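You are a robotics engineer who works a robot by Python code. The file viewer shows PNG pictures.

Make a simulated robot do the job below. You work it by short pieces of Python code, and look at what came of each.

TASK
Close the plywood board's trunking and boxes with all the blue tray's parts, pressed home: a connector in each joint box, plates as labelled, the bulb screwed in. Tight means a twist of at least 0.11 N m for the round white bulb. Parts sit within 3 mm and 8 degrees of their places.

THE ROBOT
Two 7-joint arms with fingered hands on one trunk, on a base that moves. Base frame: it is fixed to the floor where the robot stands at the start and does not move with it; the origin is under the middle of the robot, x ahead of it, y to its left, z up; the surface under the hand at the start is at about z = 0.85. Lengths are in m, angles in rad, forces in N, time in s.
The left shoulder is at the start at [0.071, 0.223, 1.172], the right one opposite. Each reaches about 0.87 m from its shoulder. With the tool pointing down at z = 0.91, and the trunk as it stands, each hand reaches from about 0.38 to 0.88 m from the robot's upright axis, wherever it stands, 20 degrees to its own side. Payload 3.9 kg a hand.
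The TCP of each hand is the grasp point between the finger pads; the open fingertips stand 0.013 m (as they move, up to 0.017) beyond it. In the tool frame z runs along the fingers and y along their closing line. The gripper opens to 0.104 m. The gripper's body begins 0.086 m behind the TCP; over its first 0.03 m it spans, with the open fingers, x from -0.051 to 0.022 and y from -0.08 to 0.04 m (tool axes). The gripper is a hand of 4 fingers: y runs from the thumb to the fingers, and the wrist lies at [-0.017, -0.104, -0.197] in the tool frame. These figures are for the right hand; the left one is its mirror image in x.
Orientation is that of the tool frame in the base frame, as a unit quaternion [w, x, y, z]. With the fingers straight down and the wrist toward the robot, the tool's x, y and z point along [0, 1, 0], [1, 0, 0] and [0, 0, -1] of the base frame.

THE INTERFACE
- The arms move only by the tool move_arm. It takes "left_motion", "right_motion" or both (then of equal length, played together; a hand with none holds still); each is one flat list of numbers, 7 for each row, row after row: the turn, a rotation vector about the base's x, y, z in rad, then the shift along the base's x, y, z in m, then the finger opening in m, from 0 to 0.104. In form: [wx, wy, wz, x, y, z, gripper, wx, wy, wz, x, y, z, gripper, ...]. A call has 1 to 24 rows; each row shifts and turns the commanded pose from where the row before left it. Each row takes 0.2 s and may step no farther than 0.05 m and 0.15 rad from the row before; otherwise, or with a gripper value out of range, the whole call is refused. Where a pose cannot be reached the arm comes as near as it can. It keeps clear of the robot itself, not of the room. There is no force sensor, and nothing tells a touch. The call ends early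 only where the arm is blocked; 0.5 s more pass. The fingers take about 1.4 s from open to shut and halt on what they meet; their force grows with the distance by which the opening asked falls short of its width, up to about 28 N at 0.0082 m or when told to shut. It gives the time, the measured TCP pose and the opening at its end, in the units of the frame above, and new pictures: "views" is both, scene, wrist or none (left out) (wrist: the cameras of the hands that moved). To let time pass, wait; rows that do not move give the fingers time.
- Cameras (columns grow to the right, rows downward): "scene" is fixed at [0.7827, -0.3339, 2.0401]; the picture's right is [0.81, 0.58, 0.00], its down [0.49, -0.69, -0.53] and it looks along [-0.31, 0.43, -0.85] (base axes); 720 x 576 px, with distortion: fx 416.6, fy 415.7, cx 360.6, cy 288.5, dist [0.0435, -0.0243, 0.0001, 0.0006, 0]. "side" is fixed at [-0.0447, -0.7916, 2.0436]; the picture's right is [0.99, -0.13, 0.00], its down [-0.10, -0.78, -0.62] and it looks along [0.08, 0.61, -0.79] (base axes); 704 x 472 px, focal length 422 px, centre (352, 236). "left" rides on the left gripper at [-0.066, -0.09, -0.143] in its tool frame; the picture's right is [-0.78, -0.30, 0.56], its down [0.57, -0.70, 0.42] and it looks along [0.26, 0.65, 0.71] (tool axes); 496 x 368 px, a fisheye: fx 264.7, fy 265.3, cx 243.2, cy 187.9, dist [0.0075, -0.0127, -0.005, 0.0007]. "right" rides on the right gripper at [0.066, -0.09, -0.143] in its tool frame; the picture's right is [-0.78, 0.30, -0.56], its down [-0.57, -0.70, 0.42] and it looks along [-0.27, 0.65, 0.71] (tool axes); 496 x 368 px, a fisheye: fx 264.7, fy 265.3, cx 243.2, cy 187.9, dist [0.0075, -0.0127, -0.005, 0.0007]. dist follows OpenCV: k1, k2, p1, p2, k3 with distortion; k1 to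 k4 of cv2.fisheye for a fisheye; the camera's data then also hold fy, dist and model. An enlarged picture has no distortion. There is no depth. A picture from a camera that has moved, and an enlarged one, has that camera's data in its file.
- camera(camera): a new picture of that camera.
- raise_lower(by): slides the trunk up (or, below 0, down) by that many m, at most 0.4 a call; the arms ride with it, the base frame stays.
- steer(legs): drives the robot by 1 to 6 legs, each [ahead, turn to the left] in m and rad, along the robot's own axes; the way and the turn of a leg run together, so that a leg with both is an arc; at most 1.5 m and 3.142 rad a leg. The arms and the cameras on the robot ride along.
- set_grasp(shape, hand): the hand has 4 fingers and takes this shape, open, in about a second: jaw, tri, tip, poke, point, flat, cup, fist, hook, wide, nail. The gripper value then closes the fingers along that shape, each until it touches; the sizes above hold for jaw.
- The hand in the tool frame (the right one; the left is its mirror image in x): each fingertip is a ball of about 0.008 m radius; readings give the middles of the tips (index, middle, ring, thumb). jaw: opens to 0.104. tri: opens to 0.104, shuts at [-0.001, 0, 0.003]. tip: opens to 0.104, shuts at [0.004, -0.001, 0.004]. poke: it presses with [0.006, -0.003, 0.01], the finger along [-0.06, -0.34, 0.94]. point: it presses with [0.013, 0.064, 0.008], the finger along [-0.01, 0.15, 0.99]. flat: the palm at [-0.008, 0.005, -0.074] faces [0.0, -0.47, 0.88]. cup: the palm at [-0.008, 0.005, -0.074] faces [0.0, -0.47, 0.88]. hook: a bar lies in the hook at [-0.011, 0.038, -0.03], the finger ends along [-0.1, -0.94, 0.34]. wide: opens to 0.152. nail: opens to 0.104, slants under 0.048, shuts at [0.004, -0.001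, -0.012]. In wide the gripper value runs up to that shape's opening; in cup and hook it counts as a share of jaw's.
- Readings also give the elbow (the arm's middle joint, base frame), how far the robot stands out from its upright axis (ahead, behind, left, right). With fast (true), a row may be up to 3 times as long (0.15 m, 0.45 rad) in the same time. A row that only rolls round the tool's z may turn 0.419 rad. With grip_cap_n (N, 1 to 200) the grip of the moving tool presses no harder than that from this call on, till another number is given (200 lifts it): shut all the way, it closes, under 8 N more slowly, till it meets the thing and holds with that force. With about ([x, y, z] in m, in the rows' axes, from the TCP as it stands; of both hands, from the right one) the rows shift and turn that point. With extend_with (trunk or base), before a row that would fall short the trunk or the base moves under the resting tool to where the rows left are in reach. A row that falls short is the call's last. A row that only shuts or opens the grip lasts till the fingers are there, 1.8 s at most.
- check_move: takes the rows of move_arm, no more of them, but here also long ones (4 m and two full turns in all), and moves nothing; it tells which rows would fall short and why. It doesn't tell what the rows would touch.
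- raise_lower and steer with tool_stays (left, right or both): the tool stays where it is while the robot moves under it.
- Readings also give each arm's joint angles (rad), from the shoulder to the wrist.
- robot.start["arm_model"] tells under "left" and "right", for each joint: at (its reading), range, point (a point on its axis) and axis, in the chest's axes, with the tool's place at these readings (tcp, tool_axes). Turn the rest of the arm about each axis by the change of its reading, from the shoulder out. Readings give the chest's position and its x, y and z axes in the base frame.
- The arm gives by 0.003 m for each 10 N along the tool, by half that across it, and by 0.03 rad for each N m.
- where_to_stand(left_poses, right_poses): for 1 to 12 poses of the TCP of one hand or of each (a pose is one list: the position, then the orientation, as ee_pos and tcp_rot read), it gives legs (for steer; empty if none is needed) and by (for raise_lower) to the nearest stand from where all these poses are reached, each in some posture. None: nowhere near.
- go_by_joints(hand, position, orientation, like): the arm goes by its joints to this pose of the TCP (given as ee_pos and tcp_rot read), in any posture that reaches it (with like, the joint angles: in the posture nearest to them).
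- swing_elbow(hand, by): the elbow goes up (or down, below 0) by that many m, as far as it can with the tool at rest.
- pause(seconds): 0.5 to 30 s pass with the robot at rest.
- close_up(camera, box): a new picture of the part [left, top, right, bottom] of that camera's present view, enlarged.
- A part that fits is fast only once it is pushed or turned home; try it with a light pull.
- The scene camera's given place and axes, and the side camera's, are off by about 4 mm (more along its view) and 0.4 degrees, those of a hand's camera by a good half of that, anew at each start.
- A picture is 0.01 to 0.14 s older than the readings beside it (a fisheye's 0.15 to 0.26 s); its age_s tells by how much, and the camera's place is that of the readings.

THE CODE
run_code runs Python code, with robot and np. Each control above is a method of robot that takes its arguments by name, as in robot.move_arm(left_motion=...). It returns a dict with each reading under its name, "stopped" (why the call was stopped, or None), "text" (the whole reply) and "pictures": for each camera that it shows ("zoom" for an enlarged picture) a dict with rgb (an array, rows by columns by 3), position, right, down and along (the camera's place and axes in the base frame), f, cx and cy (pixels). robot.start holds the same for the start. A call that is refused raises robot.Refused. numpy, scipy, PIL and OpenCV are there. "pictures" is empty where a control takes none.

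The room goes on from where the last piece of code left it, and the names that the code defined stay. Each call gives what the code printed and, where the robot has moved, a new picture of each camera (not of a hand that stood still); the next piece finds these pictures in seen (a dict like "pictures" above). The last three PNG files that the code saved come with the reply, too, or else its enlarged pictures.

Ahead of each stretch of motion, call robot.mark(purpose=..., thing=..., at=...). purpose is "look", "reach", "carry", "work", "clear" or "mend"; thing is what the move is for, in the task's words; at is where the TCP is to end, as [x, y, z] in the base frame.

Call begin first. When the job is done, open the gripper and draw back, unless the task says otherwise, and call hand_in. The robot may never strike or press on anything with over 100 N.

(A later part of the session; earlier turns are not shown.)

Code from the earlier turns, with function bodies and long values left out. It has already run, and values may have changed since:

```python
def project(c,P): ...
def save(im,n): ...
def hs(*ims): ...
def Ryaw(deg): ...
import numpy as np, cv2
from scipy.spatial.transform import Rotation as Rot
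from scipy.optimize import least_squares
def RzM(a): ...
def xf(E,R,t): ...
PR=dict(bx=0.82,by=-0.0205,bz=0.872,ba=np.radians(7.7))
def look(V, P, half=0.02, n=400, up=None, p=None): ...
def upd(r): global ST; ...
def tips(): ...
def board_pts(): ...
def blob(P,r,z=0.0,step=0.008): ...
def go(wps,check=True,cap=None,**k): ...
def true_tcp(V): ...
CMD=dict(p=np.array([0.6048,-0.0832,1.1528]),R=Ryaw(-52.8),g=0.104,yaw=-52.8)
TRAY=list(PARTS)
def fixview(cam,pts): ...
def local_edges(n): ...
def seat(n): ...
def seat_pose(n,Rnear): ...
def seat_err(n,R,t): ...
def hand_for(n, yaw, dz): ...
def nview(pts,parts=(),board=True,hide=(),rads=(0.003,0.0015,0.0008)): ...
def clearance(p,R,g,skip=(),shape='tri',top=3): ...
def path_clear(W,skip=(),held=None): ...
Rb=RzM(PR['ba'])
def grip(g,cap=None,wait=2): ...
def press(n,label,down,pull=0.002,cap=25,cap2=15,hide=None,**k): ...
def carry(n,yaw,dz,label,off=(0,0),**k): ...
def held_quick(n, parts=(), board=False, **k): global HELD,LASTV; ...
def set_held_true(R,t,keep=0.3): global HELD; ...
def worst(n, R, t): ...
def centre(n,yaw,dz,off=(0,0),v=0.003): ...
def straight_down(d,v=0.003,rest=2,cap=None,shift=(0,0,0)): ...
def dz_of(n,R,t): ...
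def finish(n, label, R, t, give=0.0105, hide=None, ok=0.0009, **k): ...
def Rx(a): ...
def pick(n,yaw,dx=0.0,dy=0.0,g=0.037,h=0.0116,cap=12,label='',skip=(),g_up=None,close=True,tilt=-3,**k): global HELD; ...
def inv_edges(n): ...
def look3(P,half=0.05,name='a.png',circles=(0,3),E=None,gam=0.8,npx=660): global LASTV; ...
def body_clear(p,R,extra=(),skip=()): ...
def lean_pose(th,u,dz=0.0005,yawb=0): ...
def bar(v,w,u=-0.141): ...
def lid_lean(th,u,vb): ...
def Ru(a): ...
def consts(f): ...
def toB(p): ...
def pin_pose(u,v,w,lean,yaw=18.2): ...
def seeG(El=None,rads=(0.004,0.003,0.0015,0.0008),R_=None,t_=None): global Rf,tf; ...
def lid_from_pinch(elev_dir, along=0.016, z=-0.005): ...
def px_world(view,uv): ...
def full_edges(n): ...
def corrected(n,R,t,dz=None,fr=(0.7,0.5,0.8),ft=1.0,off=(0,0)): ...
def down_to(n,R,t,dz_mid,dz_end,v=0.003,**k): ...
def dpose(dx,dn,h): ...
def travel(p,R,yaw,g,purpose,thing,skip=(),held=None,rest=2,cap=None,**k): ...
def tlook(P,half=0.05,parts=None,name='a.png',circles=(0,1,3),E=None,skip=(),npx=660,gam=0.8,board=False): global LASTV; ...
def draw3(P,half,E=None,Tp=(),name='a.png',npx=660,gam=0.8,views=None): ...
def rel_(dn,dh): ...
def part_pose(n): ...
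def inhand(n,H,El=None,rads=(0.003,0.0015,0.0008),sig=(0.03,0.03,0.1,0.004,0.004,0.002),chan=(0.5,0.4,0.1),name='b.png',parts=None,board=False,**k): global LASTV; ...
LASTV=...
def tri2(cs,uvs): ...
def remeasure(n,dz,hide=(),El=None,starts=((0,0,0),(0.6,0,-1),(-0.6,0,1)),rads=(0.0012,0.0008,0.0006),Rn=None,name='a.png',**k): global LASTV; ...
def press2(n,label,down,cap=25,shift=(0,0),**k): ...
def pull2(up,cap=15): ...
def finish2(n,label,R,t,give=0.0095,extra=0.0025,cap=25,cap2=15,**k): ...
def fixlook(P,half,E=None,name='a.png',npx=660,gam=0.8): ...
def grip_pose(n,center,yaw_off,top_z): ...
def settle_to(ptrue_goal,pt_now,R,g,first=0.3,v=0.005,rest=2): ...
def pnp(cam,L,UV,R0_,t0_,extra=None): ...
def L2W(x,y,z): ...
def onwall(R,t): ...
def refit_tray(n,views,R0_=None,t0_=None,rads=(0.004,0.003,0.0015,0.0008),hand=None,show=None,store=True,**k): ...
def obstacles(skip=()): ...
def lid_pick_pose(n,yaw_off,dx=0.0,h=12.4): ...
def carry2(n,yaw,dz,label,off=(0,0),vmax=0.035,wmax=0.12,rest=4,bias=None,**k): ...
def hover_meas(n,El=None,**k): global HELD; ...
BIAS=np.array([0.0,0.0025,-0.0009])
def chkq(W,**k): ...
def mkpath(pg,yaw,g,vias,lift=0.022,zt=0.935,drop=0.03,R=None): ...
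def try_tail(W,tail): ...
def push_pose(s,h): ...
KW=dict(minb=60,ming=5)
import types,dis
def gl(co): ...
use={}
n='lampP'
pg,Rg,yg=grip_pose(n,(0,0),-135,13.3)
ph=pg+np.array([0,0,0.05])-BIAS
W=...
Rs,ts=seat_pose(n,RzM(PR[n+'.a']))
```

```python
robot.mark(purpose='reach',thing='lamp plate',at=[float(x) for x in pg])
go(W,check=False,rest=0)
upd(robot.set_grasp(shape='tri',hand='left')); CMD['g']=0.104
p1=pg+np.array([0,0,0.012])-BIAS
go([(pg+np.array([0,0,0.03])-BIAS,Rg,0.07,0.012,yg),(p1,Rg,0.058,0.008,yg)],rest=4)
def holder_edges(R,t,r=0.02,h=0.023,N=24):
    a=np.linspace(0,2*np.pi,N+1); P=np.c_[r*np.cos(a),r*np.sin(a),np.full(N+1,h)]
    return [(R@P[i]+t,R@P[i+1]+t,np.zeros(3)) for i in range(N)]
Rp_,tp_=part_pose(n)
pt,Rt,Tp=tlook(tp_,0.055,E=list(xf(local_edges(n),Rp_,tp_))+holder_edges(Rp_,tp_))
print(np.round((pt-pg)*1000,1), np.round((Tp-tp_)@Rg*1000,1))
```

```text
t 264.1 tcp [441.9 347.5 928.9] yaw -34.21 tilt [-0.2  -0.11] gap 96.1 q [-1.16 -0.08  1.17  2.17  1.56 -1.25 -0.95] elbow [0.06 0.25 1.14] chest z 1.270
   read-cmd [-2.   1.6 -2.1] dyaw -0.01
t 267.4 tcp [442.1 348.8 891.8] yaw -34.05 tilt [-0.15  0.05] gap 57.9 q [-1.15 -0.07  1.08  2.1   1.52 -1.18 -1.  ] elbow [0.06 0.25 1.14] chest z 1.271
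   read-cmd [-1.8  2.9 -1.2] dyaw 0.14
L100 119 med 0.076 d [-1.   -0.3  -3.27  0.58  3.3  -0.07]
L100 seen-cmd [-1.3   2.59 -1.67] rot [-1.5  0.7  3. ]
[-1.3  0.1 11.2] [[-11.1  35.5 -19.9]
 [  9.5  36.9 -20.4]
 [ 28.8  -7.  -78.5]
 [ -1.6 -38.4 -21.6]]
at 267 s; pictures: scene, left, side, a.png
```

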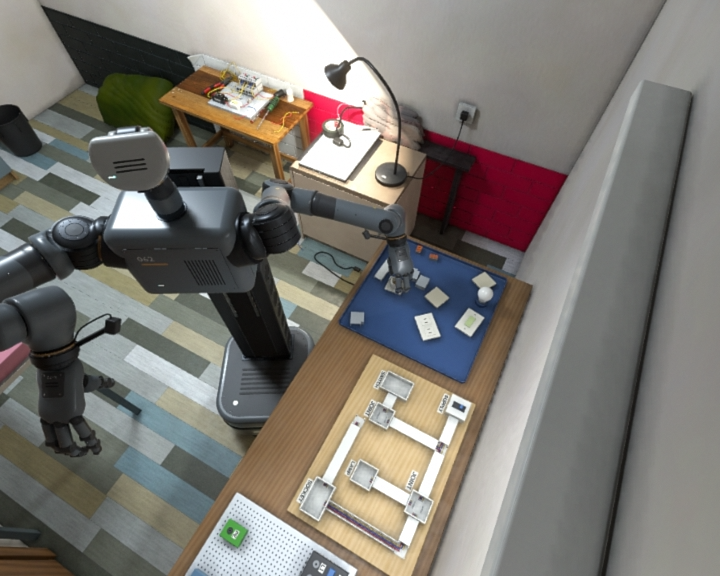

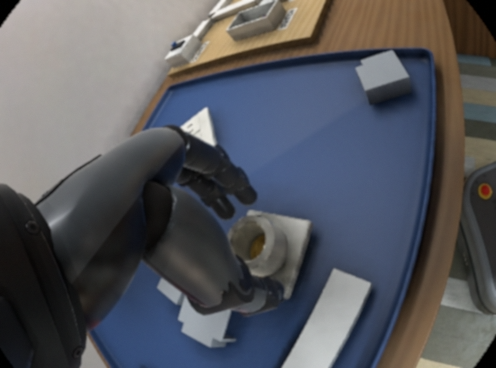

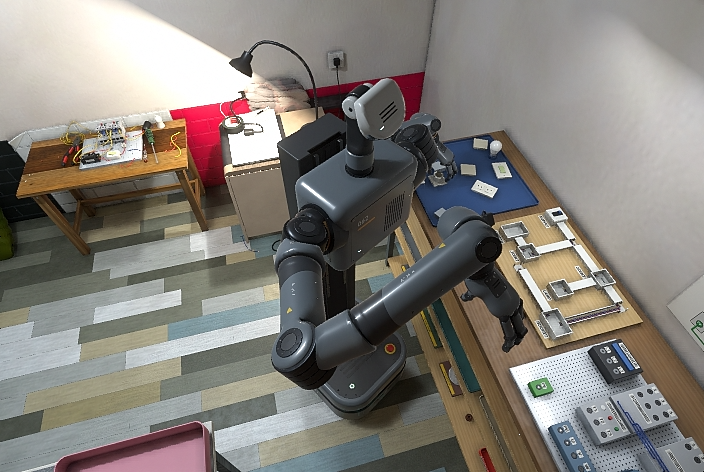

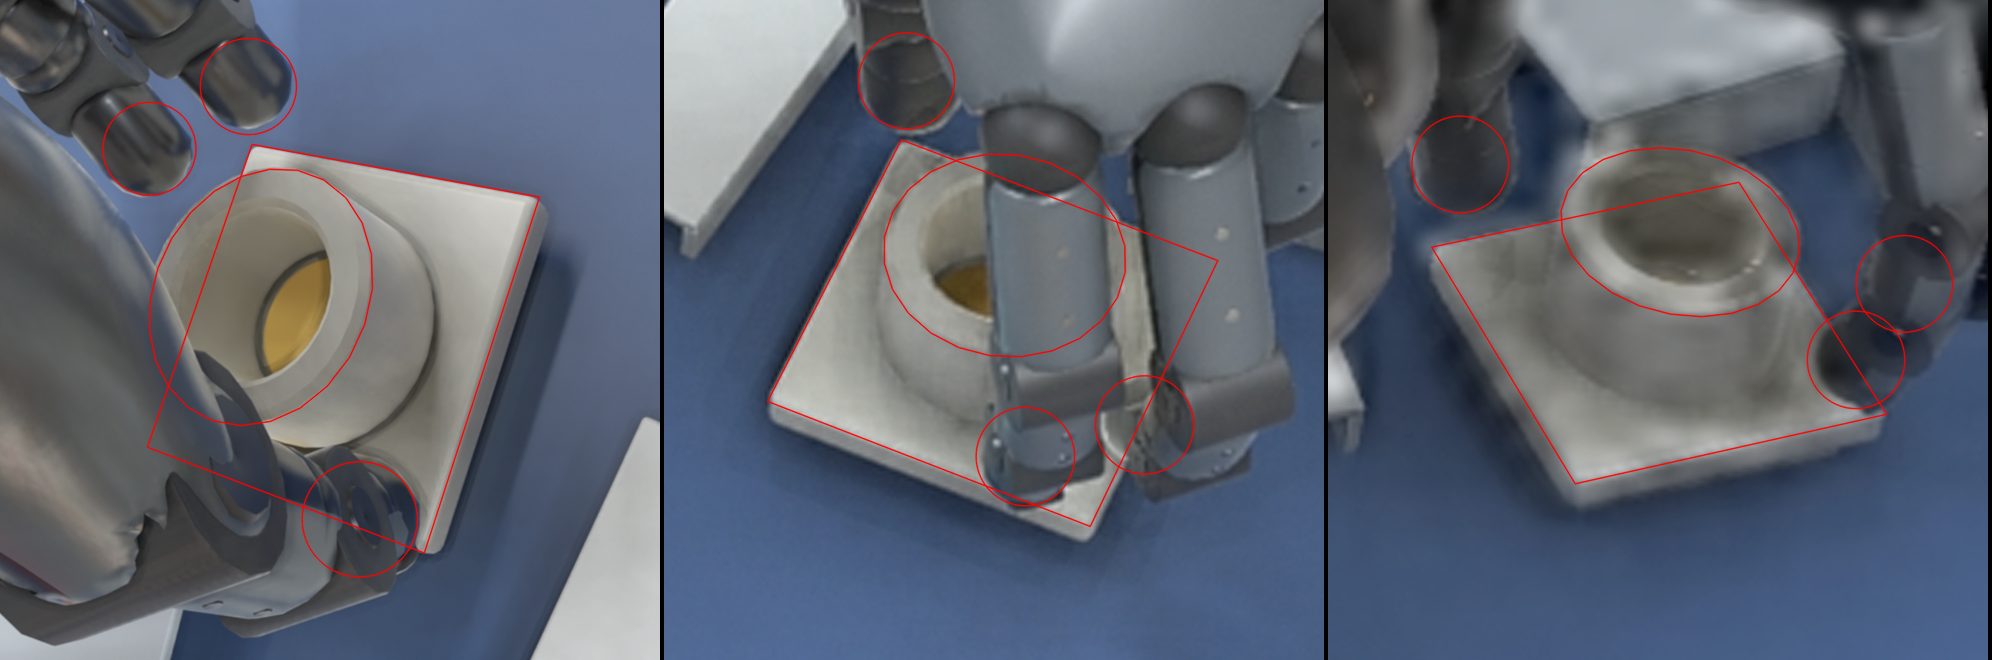

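```python
settle_to(pg+np.array([0,0,0.0002]),pt,Rg,0.054,v=0.006,rest=1)
HELD=(Rg.T@Rp_,Rg.T@(tp_-pg))
grip(0,cap=12,wait=1)
robot.mark(purpose='carry',thing='lamp plate',at=[0.6995,-0.1953,0.909])
go([(CMD['p']+np.array([0,0,0.02]),CMD['R'],0.0,0.01,CMD['yaw'])],rest=3); tips()
HELD,R,t=inhand(n,HELD,parts=[m for m in TRAY if m!=n],**KW)
```

```text
t 268.2 tcp [444.4 348.6 881. ] yaw -34.05 tilt [-0.15  0.05] gap 53.8 q [-1.15 -0.06  1.06  2.08  1.52 -1.15 -1.01] elbow [0.06 0.25 1.14] chest z 1.271
   read-cmd [-0.8  2.8 -1. ] dyaw 0.14
t 269.3 tcp [444.4 348.2 881.5] yaw -34.05 tilt [-0.15  0.05] gap 41.0 q [-1.15 -0.06  1.06  2.08  1.52 -1.15 -1.01] elbow [0.06 0.25 1.14] chest z 1.271
tips [[-9.0, 23.4, 4.1], [10.7, 34.6, 4.6], [30.1, -6.5, -54.0], [-0.2, -30.3, 3.5]]
t 270.9 tcp [443.3 348.6 900.2] yaw -34.05 tilt [-0.15  0.05] gap 33.5 q [-1.16 -0.07  1.1   2.13  1.53 -1.19 -0.98] elbow [0.06 0.25 1.14] chest z 1.270
   read-cmd [-1.9  2.8 -1.8] dyaw 0.14
tips [[-9.3, 24.4, 4.2], [11.3, 25.2, 2.4], [30.2, -5.2, -63.7], [0.3, -23.7, 2.8]]
L101 100 med 0.052 d [-0.35 -0.36 -3.11  1.1   2.8  -1.2 ]
L101 seen-cmd [-2.29  2.08 -0.94] rot [-1.8  0.3  2.6]
 fit lampP [('left', [9, 37, 23, 0], 0.05), ('scene', [0, 16, 24, 0], 0.13), ('side', [1, 37, 37, 1], 0.21)] moved deg [-1.75 -2.53 -3.05] mm [ 0.65 -1.03 -3.01] sd [0.34 0.3  0.17] [0.08 0.06 0.17]
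  in hand [ 0.22  0.41 16.31] change mm [-0.48  1.11  3.01] deg [-3.07 -0.04  3.05]
at 271 s; pictures: scene, left, side, b.png
```

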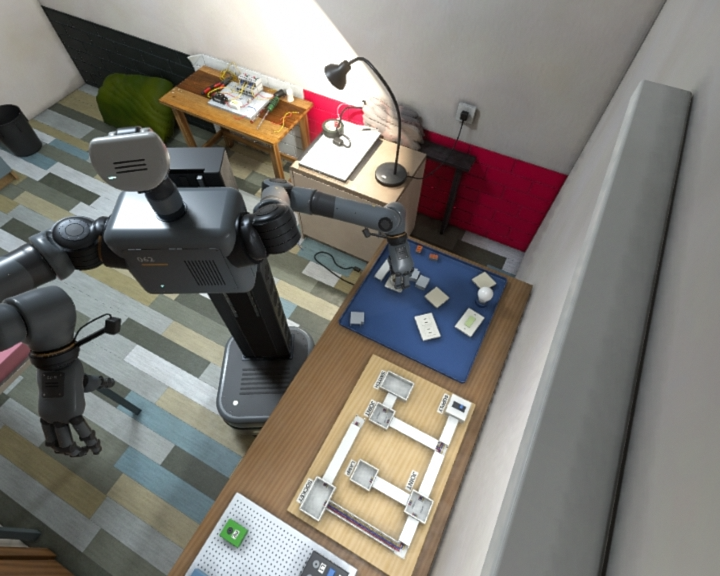

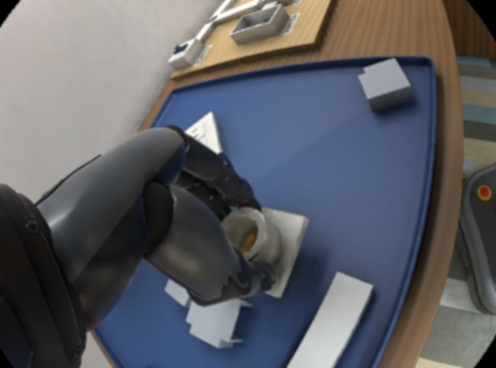

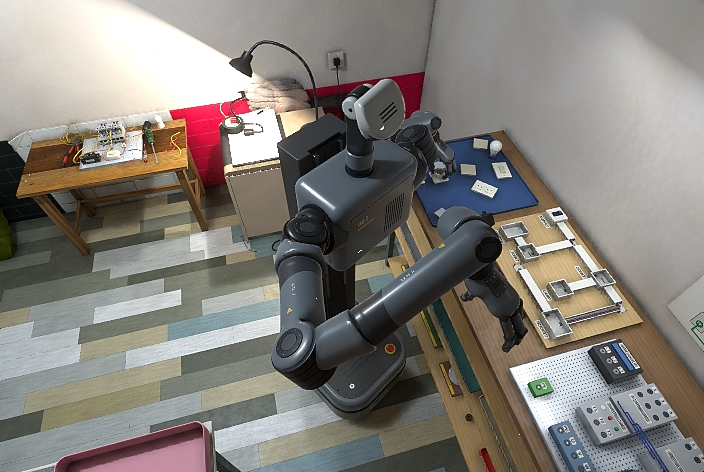

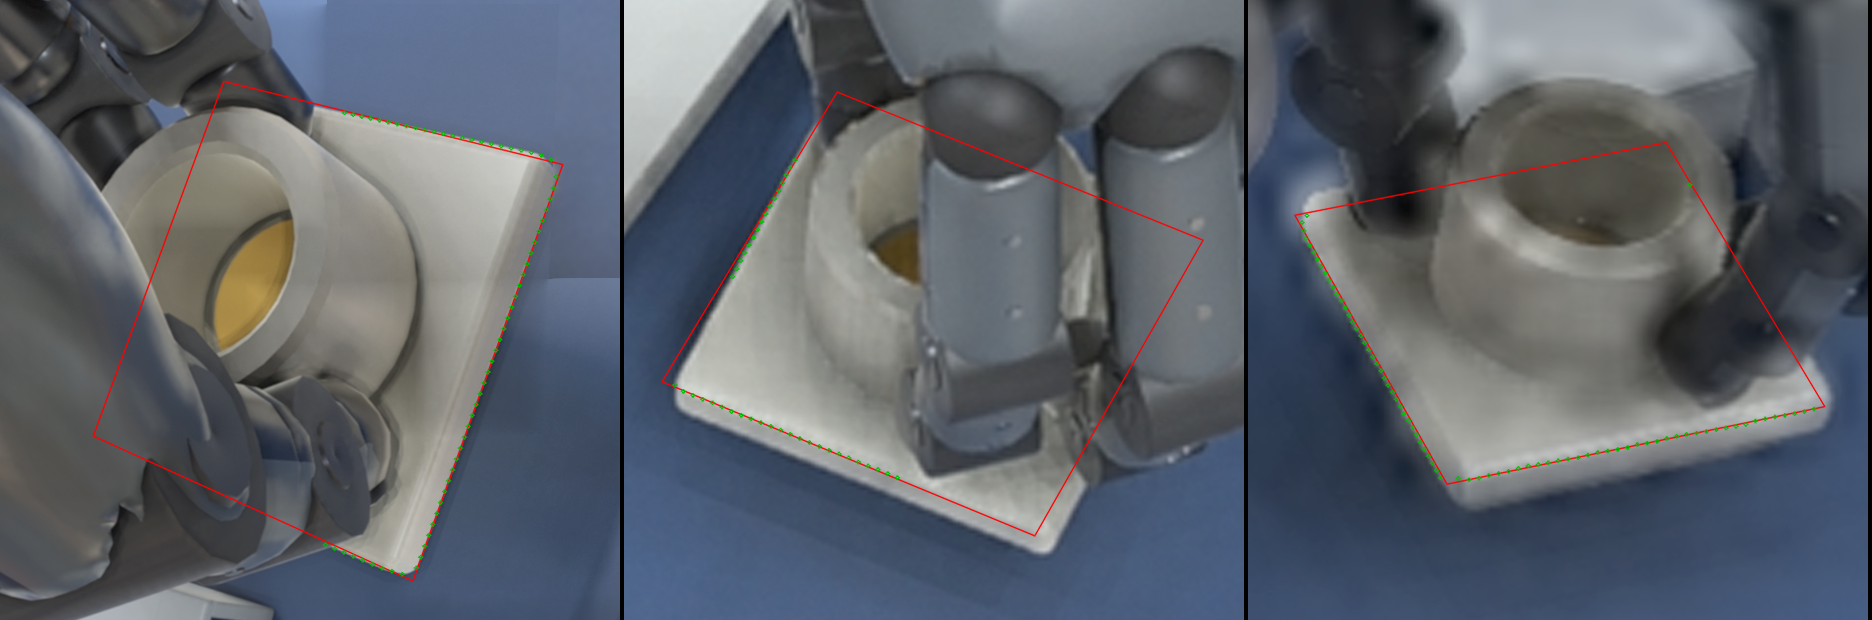

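```python
from scipy.ndimage import map_coordinates, gaussian_filter
def box_sil(hx,hy,th,c=0.0012,cb=None,trim=0.003):
    cb=c if cb is None else cb
    def fn(C):
        out=[]
        for nx,ny,h,l in ((1,0,hx,hy),(-1,0,hx,hy),(0,1,hy,hx),(0,-1,hy,hx)):
            nn=np.array([nx,ny,0.]); d=np.array([-ny,nx,0.]); s0=C@nn
            prof=[(h-c,0),(h,-c),(h,-th+cb),(h-cb,-th)]
            k=int(np.argmax([np.arctan2(s-s0,C[2]-z) for s,z in prof])); s,z=prof[k]
            m=nn*s+np.array([0,0,z]); out.append((m-d*(l-trim),m+d*(l-trim),nn))
        return out
    return fn
def sfit(views,fn,R,t,half,rads=(0.003,0.0015,0.0007),sig=(0.05,0.05,0.1,0.004,0.004,0.004),chan=(0.6,0.4,0),minb=75,ming=12,pol=1,name='a.png',npx=660,wts=(1,0.6,0.35),inner=None,Pc=None,draw=None):
    Pc=t.copy() if Pc is None else Pc; IM=[look(W,Pc,half,npx) for W in views]; Ra,ta=R.copy(),t.copy(); pxm=2*half/npx
    GR=[gaussian_filter(np.asarray(im,float)@np.array(chan),1.2) for im,_ in IM]
    x=np.zeros(6)
    for rad in rads:
        obs=[]
        for vi,((im,cam),G) in enumerate(zip(IM,GR)):
            C=R.T@(np.asarray(cam['position'])-t); imf=np.asarray(im,float)
            for ei,(a,b,nn) in enumerate(fn(C)):
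                k=max(3,int(np.linalg.norm(b-a)/0.0012))
                Ls=a+(b-a)*np.linspace(0,1,k)[:,None]; U=project(cam,Ls@R.T+t); dd=U[-1]-U[0]; dd/=np.linalg.norm(dd); n2=np.array([-dd[1],dd[0]])
                if (project(cam,((a+b)/2+nn*0.001)[None]@R.T+t)[0]-project(cam,((a+b)/2)[None]@R.T+t)[0])@n2<0: n2=-n2
                s=np.arange(-rad/pxm,rad/pxm+.01,0.5)
                for Lp,u in zip(Ls,U):
                    if u.min()<25 or u.max()>npx-25: continue
                    P=u+s[:,None]*n2; v=lambda Q:map_coordinates(G,[Q[:,1],Q[:,0]],order=1,mode='nearest')
                    gr=(v(P-2*n2)-v(P+2*n2)); gr=np.abs(gr) if pol==0 else gr*pol
                    j=int(np.argmax(gr))
                    if j in(0,len(s)-1) or gr[j]<ming*(1,0.7,0.4)[min(vi,2)]: continue
                    q=u+(s[j]+0.5*0.5*(gr[j-1]-gr[j+1])/(gr[j-1]-2*gr[j]+gr[j+1]-1e-9))*n2
                    qi=np.clip((q-n2*0.0008/pxm).round().astype(int),0,npx-1); col=imf[qi[1],qi[0]]
                    if (inner(col) if inner else (col.min()>minb and col[2]-col[0]<25))==False: continue
                    obs.append((vi,ei,Lp,q,n2))
        def res(x):
            Rr=Rot.from_rotvec(x[:3]).as_matrix()@Ra; tt=ta+x[3:]; r=[]
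            for vi,(im,cam) in enumerate(IM):
                o=[q for q in obs if q[0]==vi]
                if o: r.append(((project(cam,np.array([q[2] for q in o])@Rr.T+tt)-np.array([q[3] for q in o]))*np.array([q[4] for q in o])).sum(1)*pxm/0.0002*wts[vi])
            return np.concatenate(r+[x/np.array(sig)])
        s_=least_squares(res,x,loss='soft_l1' if rad>0.001 else 'cauchy',x_scale=np.array([1,1,1,.03,.03,.03])); x=s_.x
        R=Rot.from_rotvec(x[:3]).as_matrix()@Ra; t=ta+x[3:]
    r=s_.fun[:-6]; i=0; rep=[]
    for vi in range(len(IM)):
        o=[q for q in obs if q[0]==vi]; rr=r[i:i+len(o)]*0.2/wts[vi]; i+=len(o)
        rep.append([(e,sum(q[1]==e for q in o),round(float(np.median([z for z,q in zip(rr,o) if q[1]==e])),2)) for e in sorted({q[1] for q in o})])
    sd=np.sqrt(np.diag(np.linalg.pinv(s_.jac.T@s_.jac)))
    print(' sfit',rep,'\n   moved deg',np.round(np.degrees(x[:3]),2),'mm',np.round(x[3:]*1000,2),'sd',np.round(np.degrees(sd[:3]),2),np.round(sd[3:]*1000,2))
    import cv2
    ims=[]
    for vi,(im,cam) in enumerate(IM):
        o=np.ascontiguousarray((255*(np.asarray(im)/255.)**0.8).astype(np.uint8)); C=R.T@(np.asarray(cam['position'])-t)
        for a,b,_ in list(fn(C))+(list(draw) if draw else []):
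            U=project(cam,np.array([a,b])@R.T+t); cv2.line(o,tuple((U[0]*16).astype(int).tolist()),tuple((U[1]*16).astype(int).tolist()),(255,0,0),1,cv2.LINE_AA,4)
        for q in obs:
            if q[0]==vi: cv2.circle(o,tuple(q[3].round().astype(int).tolist()),1,(0,220,0),-1)
        ims.append(o)
    if name: save(hs(*ims),name)
    return R,t
SQ=box_sil(0.0288,0.0288,0.006)
pt,Rt=true_tcp(LASTV[0])
R1,t1=sfit(LASTV,SQ,RzM(np.radians(98)),t+np.array([0,0,0.002]),0.05,draw=holder_edges(np.eye(3),np.zeros(3)))
print(np.round(Rt.T@(t1-pt)*1000,2), np.round(np.degrees(Rot.from_matrix(R1@RzM(PR[n+'.a']).T).as_rotvec()),2))
```

```text
sfit [[(1, 30, 0.01), (2, 43, 0.02), (3, 2, 0.08)], [(0, 2, 0.02), (1, 43, -0.01), (2, 39, -0.06), (3, 10, -0.54)], [(0, 1, -0.5), (1, 23, -0.09), (2, 43, -0.23), (3, 5, 0.26)]] 
   moved deg [ 1.66 -0.56  1.59] mm [ 0.86 -0.05  0.17] sd [0.26 0.23 0.12] [0.04 0.04 0.1 ]
[ 0.65  1.15 14.14] [ 1.67 -0.51 -1.21]
at 271 s; pictures: a.png
```

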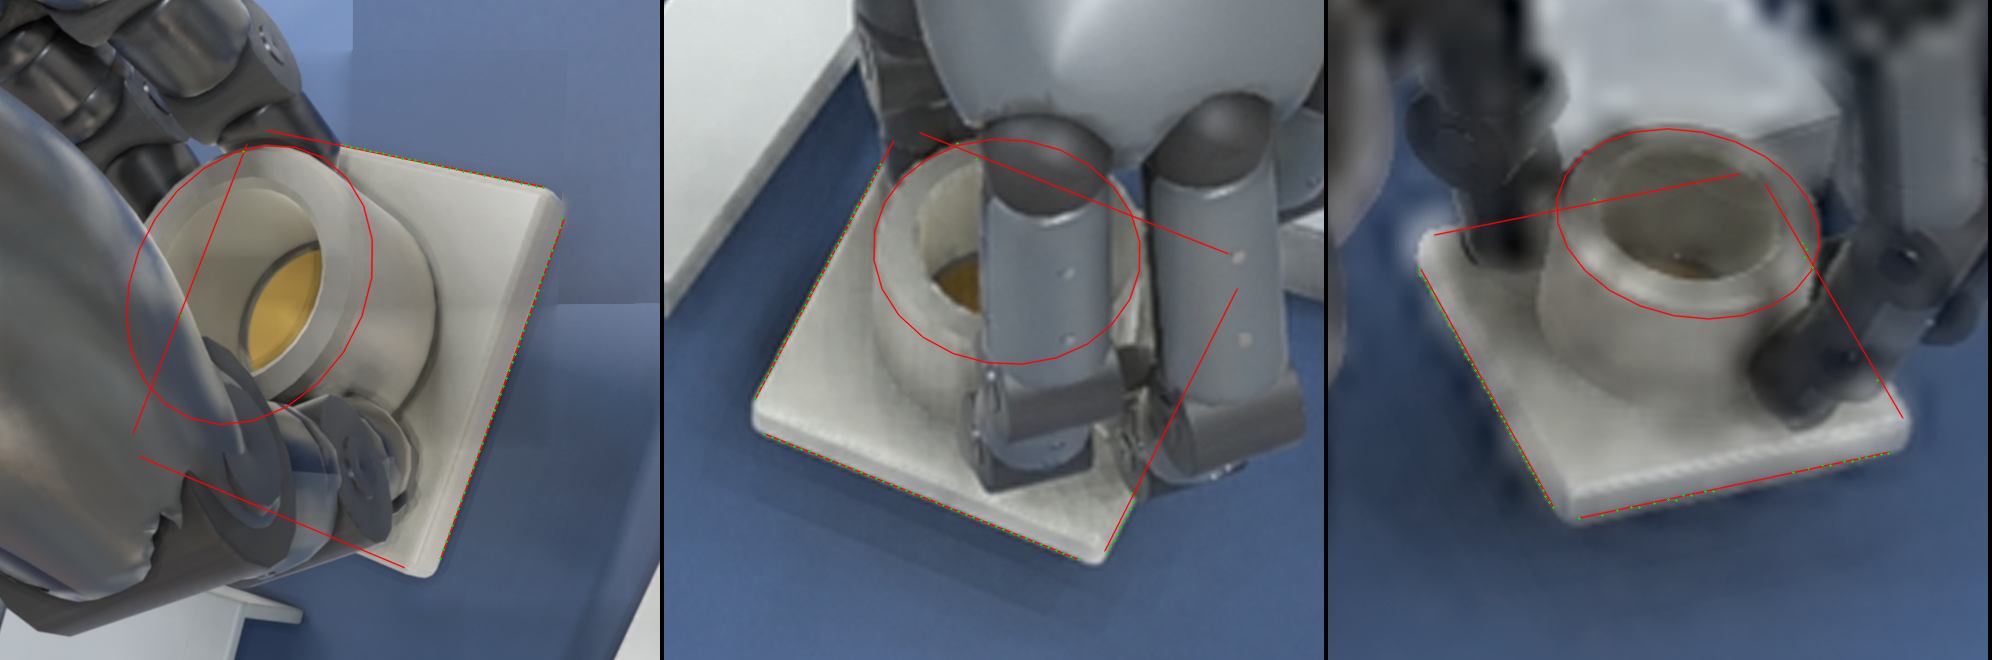

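```python
def box_sil(hx,hy,th,c=0.0015,trim=0.003,z0=0.0):
    an=np.linspace(0,np.pi/2,7)
    def fn(C):
        out=[]
        for nx,ny,h,l in ((1,0,hx,hy),(-1,0,hx,hy),(0,1,hy,hx),(0,-1,hy,hx)):
            nn=np.array([nx,ny,0.]); d=np.array([-ny,nx,0.]); s0=C@nn
            prof=[(h-c+c*np.cos(a),z0-c+c*np.sin(a)) for a in an]+[(h-c+c*np.cos(a),z0-th+c-c*np.sin(a)) for a in an]
            k=int(np.argmax([np.arctan2(s-s0,C[2]-z) for s,z in prof])); s,z=prof[k]
            m=nn*s+np.array([0,0,z]); out.append((m-d*(l-trim),m+d*(l-trim),nn))
        return out
    return fn
for h,c in ((0.0288,0.0015),(0.0291,0.0015),(0.0294,0.0015)):
    R2,t2=sfit(LASTV,box_sil(h,h,0.006,c),R1,t1,0.05,rads=(0.0015,0.001,0.0007),name=None)
    print(h,c,np.round(Rt.T@(t2-pt)*1000,2), np.round(np.degrees(Rot.from_matrix(R2@RzM(PR[n+'.a']).T).as_rotvec()),2))
# plates lying in the tray, from the scene camera
for m in ('jl1','jl2'):
    Rq_,tq_=part_pose(m); Vq=fixview('scene',blob(tq_,0.055))
    for h in (0.0288,0.0294):
        sfit([Vq],box_sil(h,h,0.006,0.0015),Rq_,tq_,0.05,rads=(0.0015,0.001),sig=(0.0005,0.0005,0.05,0.003,0.003,0.00005),name='b.png')
```

```text
sfit [[(1, 30, 0.0), (2, 43, 0.02), (3, 1, 0.35)], [(0, 1, -0.36), (1, 43, -0.03), (2, 39, -0.04), (3, 4, -0.56)], [(0, 1, -0.58), (1, 20, -0.05), (2, 43, -0.22), (3, 4, 0.07)]] 
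   moved deg [-0.02 -0.06 -0.04] mm [-0.04 -0.01  0.11] sd [0.26 0.24 0.12] [0.04 0.04 0.11]
0.0288 0.0015 [ 0.63  1.13 14.03] [ 1.66 -0.58 -1.26]
 sfit [[(0, 7, -0.11), (1, 30, -0.01), (2, 43, 0.02), (3, 2, -0.07)], [(0, 2, -0.32), (1, 43, -0.03), (2, 38, -0.05), (3, 9, -0.07)], [(0, 4, -0.28), (1, 22, -0.06), (2, 43, -0.2), (3, 10, -0.46)]] 
   moved deg [-0.04 -0.15 -0.09] mm [0.21 0.35 0.14] sd [0.26 0.23 0.11] [0.04 0.04 0.1 ]
0.0291 0.0015 [ 1.07  1.13 14.  ] [ 1.63 -0.67 -1.3 ]
 sfit [[(0, 8, 0.51), (1, 30, 0.03), (2, 44, 0.03), (3, 3, 0.11)], [(0, 5, -0.06), (1, 44, -0.02), (2, 39, -0.02), (3, 9, 0.51)], [(0, 6, 0.18), (1, 20, -0.08), (2, 44, -0.2), (3, 10, -0.04)]] 
   moved deg [-0.07 -0.13 -0.1 ] mm [0.45 0.66 0.15] sd [0.23 0.2  0.11] [0.04 0.04 0.09]
0.0294 0.0015 [ 1.45  1.15 13.99] [ 1.6  -0.65 -1.31]
 sfit [[(0, 43, -0.36), (1, 43, -0.28), (2, 43, -0.02), (3, 43, -0.02)]] 
   moved deg [2.62 0.31 0.38] mm [0.01 0.03 0.01] sd [0.12 0.23 0.11] [0.05 0.04 0.05]
 sfit [[(0, 44, 0.06), (1, 44, 0.06), (2, 44, 0.05), (3, 44, 0.04)]] 
   moved deg [-0.02 -0.7  -0.16] mm [-0.09  0.22 -0.01] sd [0.04 0.16 0.08] [0.03 0.04 0.05]
 sfit [[(0, 43, -0.05), (1, 32, -0.05), (2, 43, -0.08), (3, 20, -0.79)]] 
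   moved deg [ 2.21 -0.01 -0.04] mm [-0.12  0.26  0.01] sd [0.15 0.03 0.2 ] [0.07 0.06 0.05]
 sfit [[(0, 44, 0.01), (1, 32, 0.0), (2, 44, 0.06), (3, 21, 0.15)]] 
   moved deg [-0.   -0.01  0.02] mm [ 0.21  0.32 -0.01] sd [0.03 0.03 0.09] [0.03 0.05 0.05]
at 271 s; pictures: b.png
```

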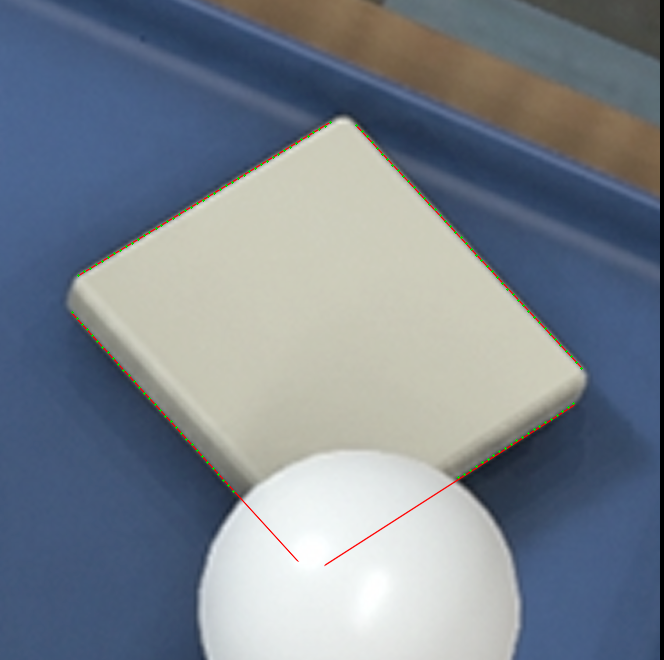

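```python
SQ=box_sil(0.02935,0.02935,0.006,0.0015); LG=box_sil(0.04335,0.02935,0.006,0.0015)
R2,t2=sfit(LASTV,SQ,R1,t1,0.05,rads=(0.0015,0.001,0.0007),name='a.png',draw=holder_edges(np.eye(3),np.zeros(3),r=0.0185))
print(np.round(Rt.T@(t2-pt)*1000,2), np.round(np.degrees(Rot.from_matrix(R2@RzM(PR[n+'.a']).T).as_rotvec()),2))
HELD=(Rt.T@R2,Rt.T@(t2-pt))
```

```text
sfit [[(0, 7, 0.38), (1, 29, 0.04), (2, 43, 0.04), (3, 4, -0.32)], [(0, 3, 0.31), (1, 43, -0.01), (2, 38, -0.04), (3, 9, 0.4)], [(0, 5, 0.11), (1, 24, -0.07), (2, 43, -0.21), (3, 12, -0.03)]] 
   moved deg [ 0.07 -0.35 -0.09] mm [0.41 0.58 0.22] sd [0.24 0.21 0.11] [0.04 0.04 0.09]
[ 1.37  1.17 13.92] [ 1.74 -0.87 -1.3 ]
at 271 s; pictures: a.png
```

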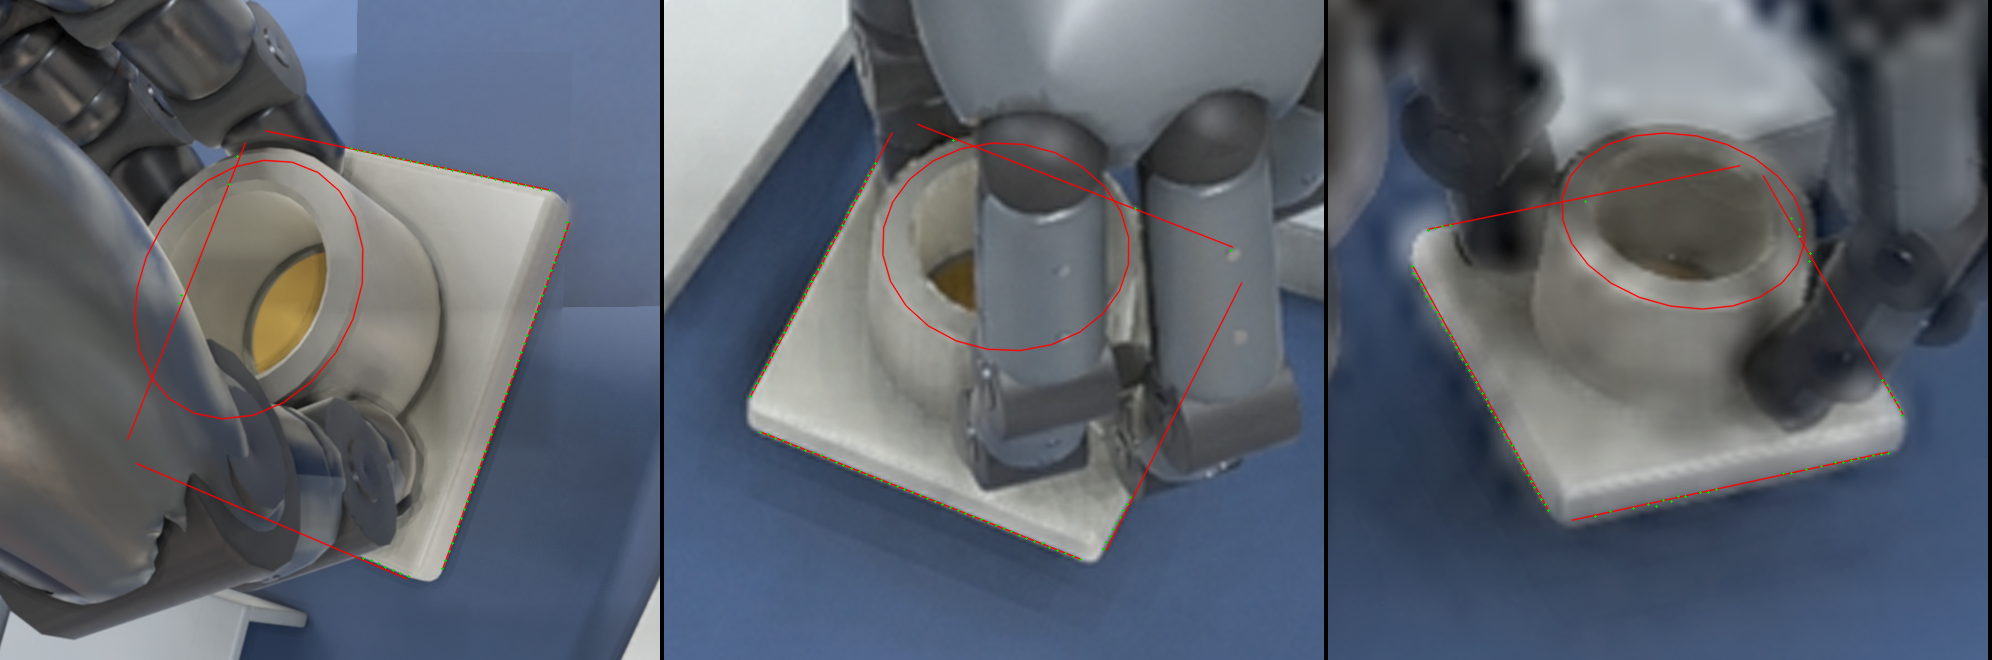

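```python
TRAY.remove('lampP')
def pmeas(n,fn,half=0.05,store=True,name='a.png',start=None,**k):
    global HELD,LASTV
    R=CMD['R']@HELD[0]; t=CMD['p']+BIAS+CMD['R']@HELD[1]
    if start is not None: R,t=start
    pe=blob(t,half*0.95)
    V=nview(np.concatenate([pe,board_pts()]),hide=(n,)); p,Rt=true_tcp(V)
    LASTV=[V,fixview('scene',pe),fixview('side',pe)]
    if start is None: R,t=Rt@HELD[0],p+Rt@HELD[1]
    print(' predicted:'); seat_err(n,R,t)
    k.setdefault('rads',(0.0015,0.001,0.0007)); k.setdefault('sig',(0.015,0.015,0.02,0.001,0.001,0.001))
    R,t=sfit(LASTV,fn,R,t,half,name=name,**k); seat_err(n,R,t)
    H2=(Rt.T@R,Rt.T@(t-p)); print('  in hand',np.round(H2[1]*1000,2),'change mm',np.round((H2[1]-HELD[1])*1000,2),'deg',np.round(np.degrees(Rot.from_matrix(H2[0]@HELD[0].T).as_rotvec()),2))
    if store: HELD=H2
    return R,t
carry2(n,-36,0.013,'lamp plate',lift=0.025,zt=0.945,drop=0.022)
R,t=pmeas(n,SQ,store=False,pol=0,inner=lambda c:c.min()>75)
```

```text
rows 19 21 40 66 69 65 52 53 30 29 30 28 29 30 29 28 20 10:lamp 7:lamp 7:lamp
left hand would fall short: row 8, 9, 10, 11, 12, 13 (row 8: joint 1, 4 at its end (1 is at the shoulder); short by 0.024 m and 0.0 rad; another posture of the arm reaches the last pose; with extend_with the robot looks for a place from which the rows are in reach)
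left fingertips at the last pose, as now bent (base frame): [[0.71, -0.216, 0.919], [0.723, -0.2, 0.92], [0.711, -0.165, 0.985], [0.677, -0.18, 0.919]]
Traceback (most recent call last):
  File "code167", line 16, in <module>
    carry2(n,-36,0.013,'lamp plate',lift=0.025,zt=0.945,drop=0.022)
    ~~~~~~^^^^^^^^^^^^^^^^^^^^^^^^^^^^^^^^^^^^^^^^^^^^^^^^^^^^^^^^^
  File "code134", line 6, in carry2
    if not chk(W,vmax=vmax,wmax=wmax): raise RuntimeError('reach')
                                       ^^^^^^^^^^^^^^^^^^^^^^^^^^^
RuntimeError: reach
at 271 s; pictures: scene, side
```

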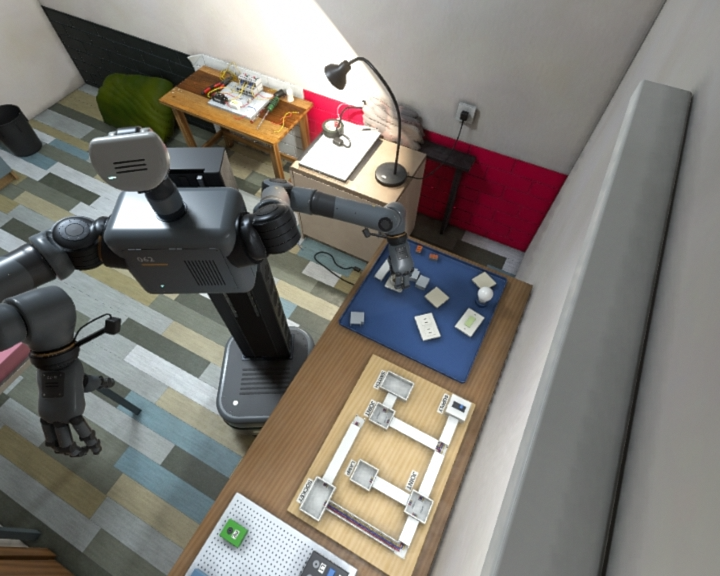

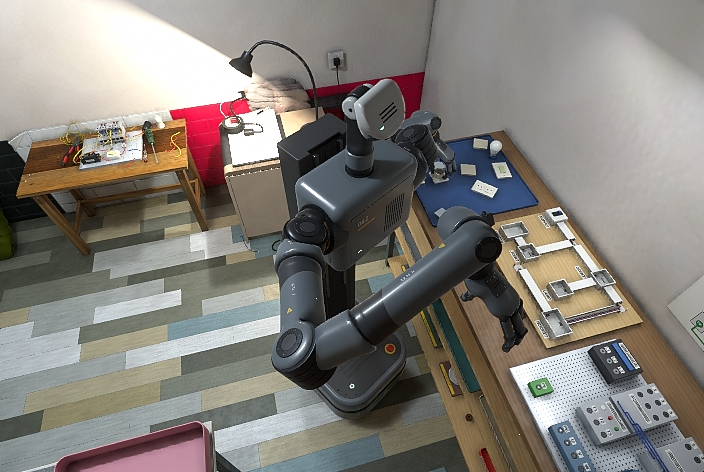

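```python
def carry3(n,yaw,dz,label,vias,off=(0,0),vmax=0.04,wmax=0.12,rest=4,dry=False,cap=None,**k):
    p_,R_=hand_for(n,yaw,dz); p_=p_+Rb@np.array([off[0],off[1],0])-BIAS
    y_=np.degrees(np.arctan2(R_[1,1],R_[0,1])); y_=yaw+(y_-yaw+180)%360-180
    W=mkpath(p_,y_,CMD['g'],vias,R=R_,**k); path_clear(W,held=n)
    ok,msg=chkq(W,vmax=vmax,wmax=wmax)
    if not ok or dry: print(ok,msg); return False
    robot.mark(purpose='carry',thing=label,at=[float(x) for x in p_])
    go(W,check=False,rest=rest,vmax=vmax,wmax=wmax,cap=cap); tips(); return True
if carry3(n,-36,0.013,'lamp plate',[(500,305,-36),(630,120,-36)],lift=0.025,zt=0.945,drop=0.025):
    R,t=pmeas(n,SQ,store=False,pol=0,inner=lambda c:c.min()>75)
```

```text
rows 20 21 37 56 54 53 53 51 49 28 28 29 29 30 32 31 30 19 10:lamp 7:lamp 7:lamp
t 276.0 tcp [ 698.3 -195.9  921.7] yaw -35.74 tilt [-1.86  1.11] gap 33.5 q [ 0.03  0.39  0.15  1.9   0.26 -1.32  0.3 ] elbow [0.37 0.1  1.01] chest z 1.271
   read-cmd [ 0.3  1.8 -1.7] dyaw 0.11
tips [[-9.3, 24.4, 4.2], [11.3, 25.2, 2.4], [30.2, -5.2, -63.7], [0.3, -23.7, 2.8]]
L102 231 med 0.045 d [ 0.19 -0.61 -2.56  0.28  2.6   0.39]
L102 seen-cmd [-0.56  2.03 -1.59] rot [-1.7 -0.1  2. ]
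 predicted:
  lampP off seat (u,v,w) mm [-0.62 -0.42 12.31] rot (u,v,w) deg [-0.1   0.01  0.12]
 sfit [[(0, 7, 0.3), (1, 26, 0.01), (2, 43, 0.02)], [(0, 3, 0.18), (1, 3, -0.2), (2, 28, -0.04), (3, 4, 0.27)], [(0, 12, 0.23), (1, 43, 0.11), (2, 39, -0.2), (3, 4, -0.43)]] 
   moved deg [ 0.08 -1.04  0.53] mm [ 0.54  0.22 -0.61] sd [0.38 0.43 0.16] [0.06 0.05 0.17]
  lampP off seat (u,v,w) mm [-0.05 -0.27 11.7 ] rot (u,v,w) deg [-0.16 -1.03  0.64]
  in hand [ 1.88  1.48 14.51] change mm [0.52 0.31 0.59] deg [-0.81  0.68 -0.5 ]
at 276 s; pictures: scene, left, side, a.png
```

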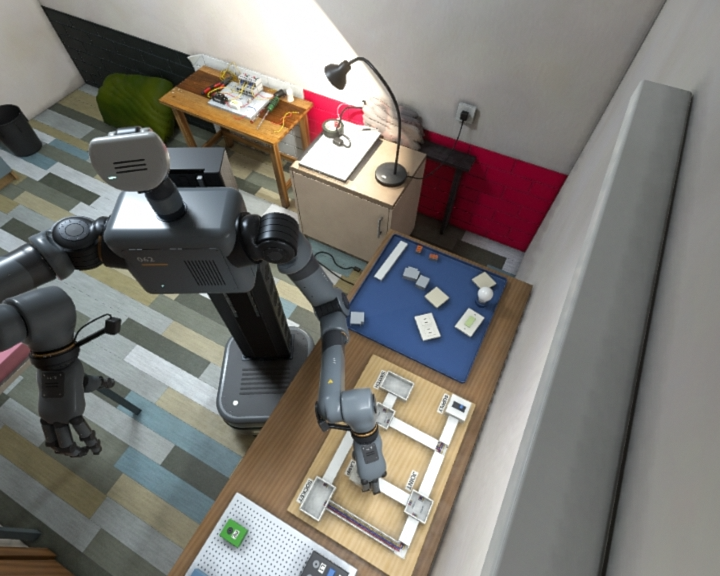

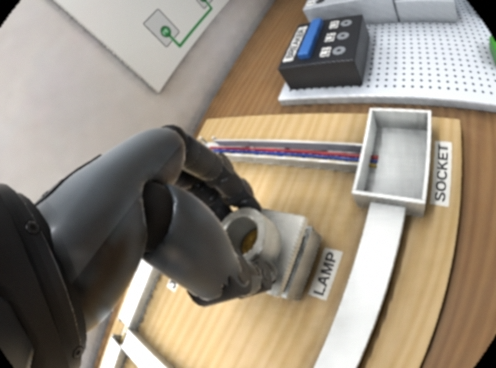

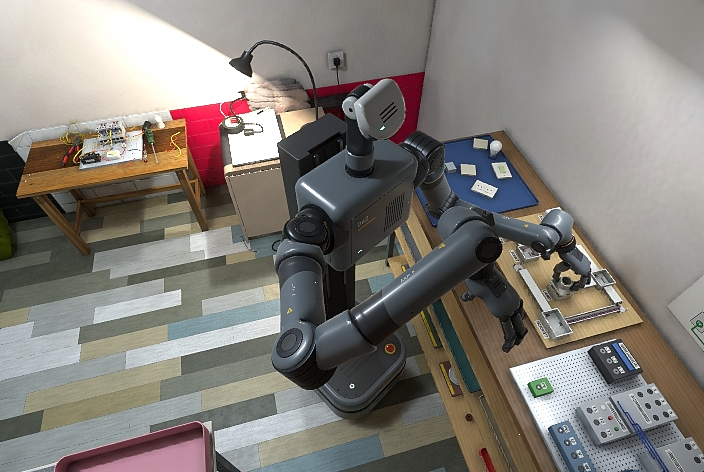

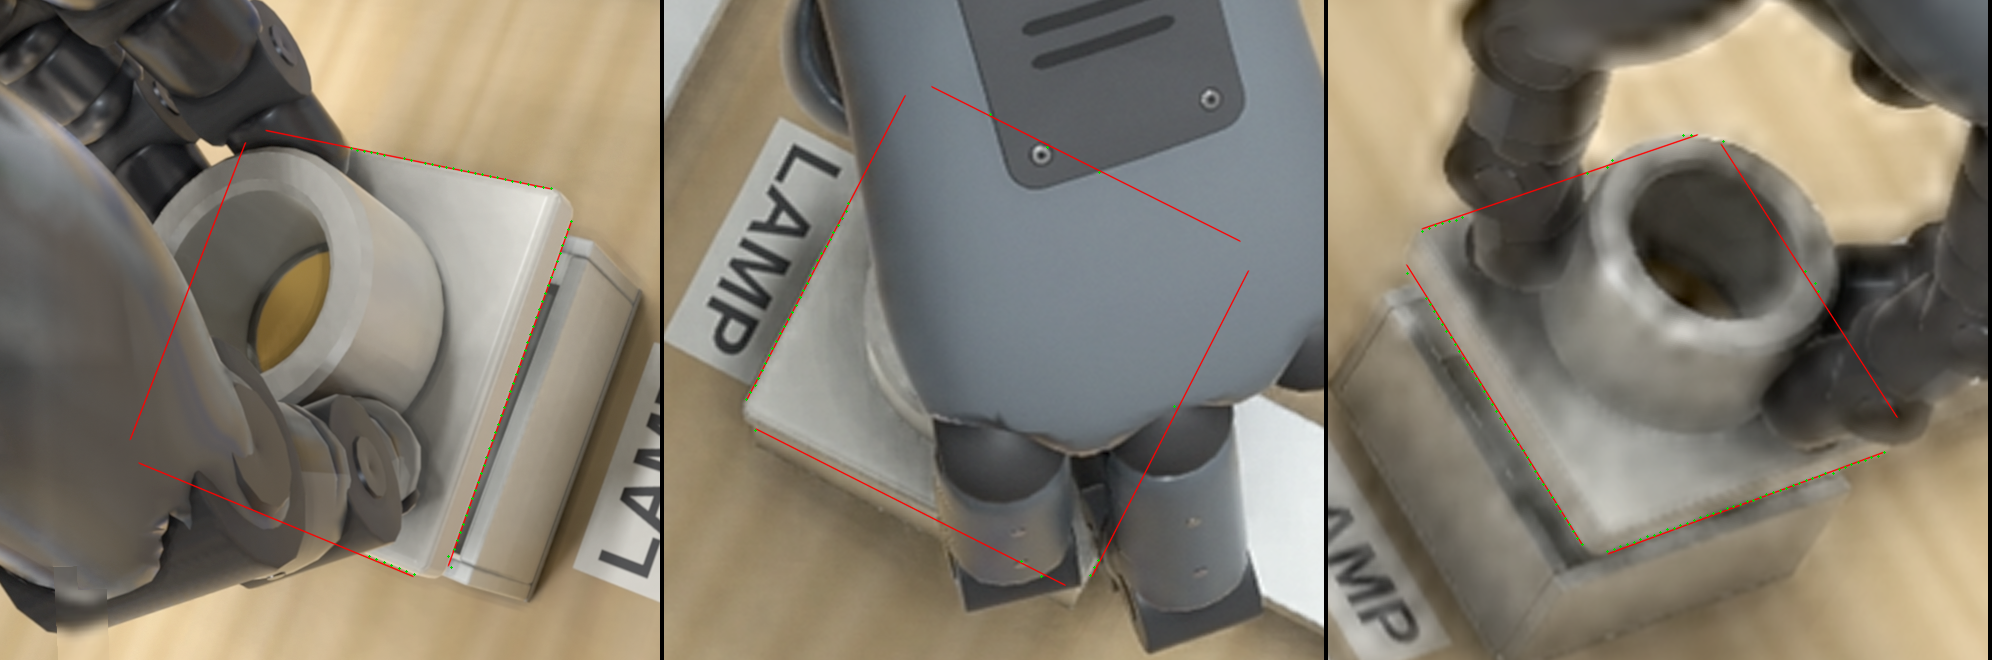

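```python
pt,Rt=true_tcp(LASTV[0]); Ra_,ta_=Rt@HELD[0],pt+Rt@HELD[1]
Rm=Rot.from_rotvec(0.5*Rot.from_matrix(R@Ra_.T).as_rotvec()).as_matrix()@Ra_; tm=(t+ta_)/2
HELD=(Rt.T@Rm,Rt.T@(tm-pt))
down_to(n,Rm,tm,0.009,0.002,v=0.003,fr=(0.5,0.5,0.7))
R,t=pmeas(n,SQ,store=False,pol=0,inner=lambda c:c.min()>75)
```

```text
t 277.3 tcp [ 697.2 -195.3  918. ] yaw -35.84 tilt [-1.96  1.06] gap 33.5 q [ 0.02  0.39  0.15  1.88  0.26 -1.31  0.3 ] elbow [0.37 0.1  1.  ] chest z 1.270
   read-cmd [-1.1  2.1  4.6] dyaw 0.27
L103 229 med 0.052 d [ 1.99 -7.   -5.7  -1.58  0.96 -3.8 ]
L103 seen-cmd [-1.62  2.27  3.14] rot [-3.5 -5.9  6.2]
 predicted:
  lampP off seat (u,v,w) mm [-0.95  0.35  6.74] rot (u,v,w) deg [-0.21 -0.57  0.35]
 sfit [[(0, 8, 0.19), (1, 21, 0.02), (2, 43, 0.0), (3, 3, -0.04)], [(0, 4, 0.23), (1, 5, -0.17), (2, 30, -0.01), (3, 3, 0.33)], [(0, 17, 0.13), (1, 38, 0.18), (2, 40, -0.01), (3, 3, 0.03)]] 
   moved deg [0.31 0.1  1.82] mm [ 0.27 -0.37 -0.32] sd [0.37 0.28 0.17] [0.05 0.05 0.13]
  lampP off seat (u,v,w) mm [-0.73 -0.05  6.42] rot (u,v,w) deg [ 0.12 -0.52  2.17]
  in hand [ 1.49  1.75 14.54] change mm [-0.13  0.43  0.33] deg [ 0.2   0.21 -1.82]
at 277 s; pictures: scene, left, side, a.png
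```

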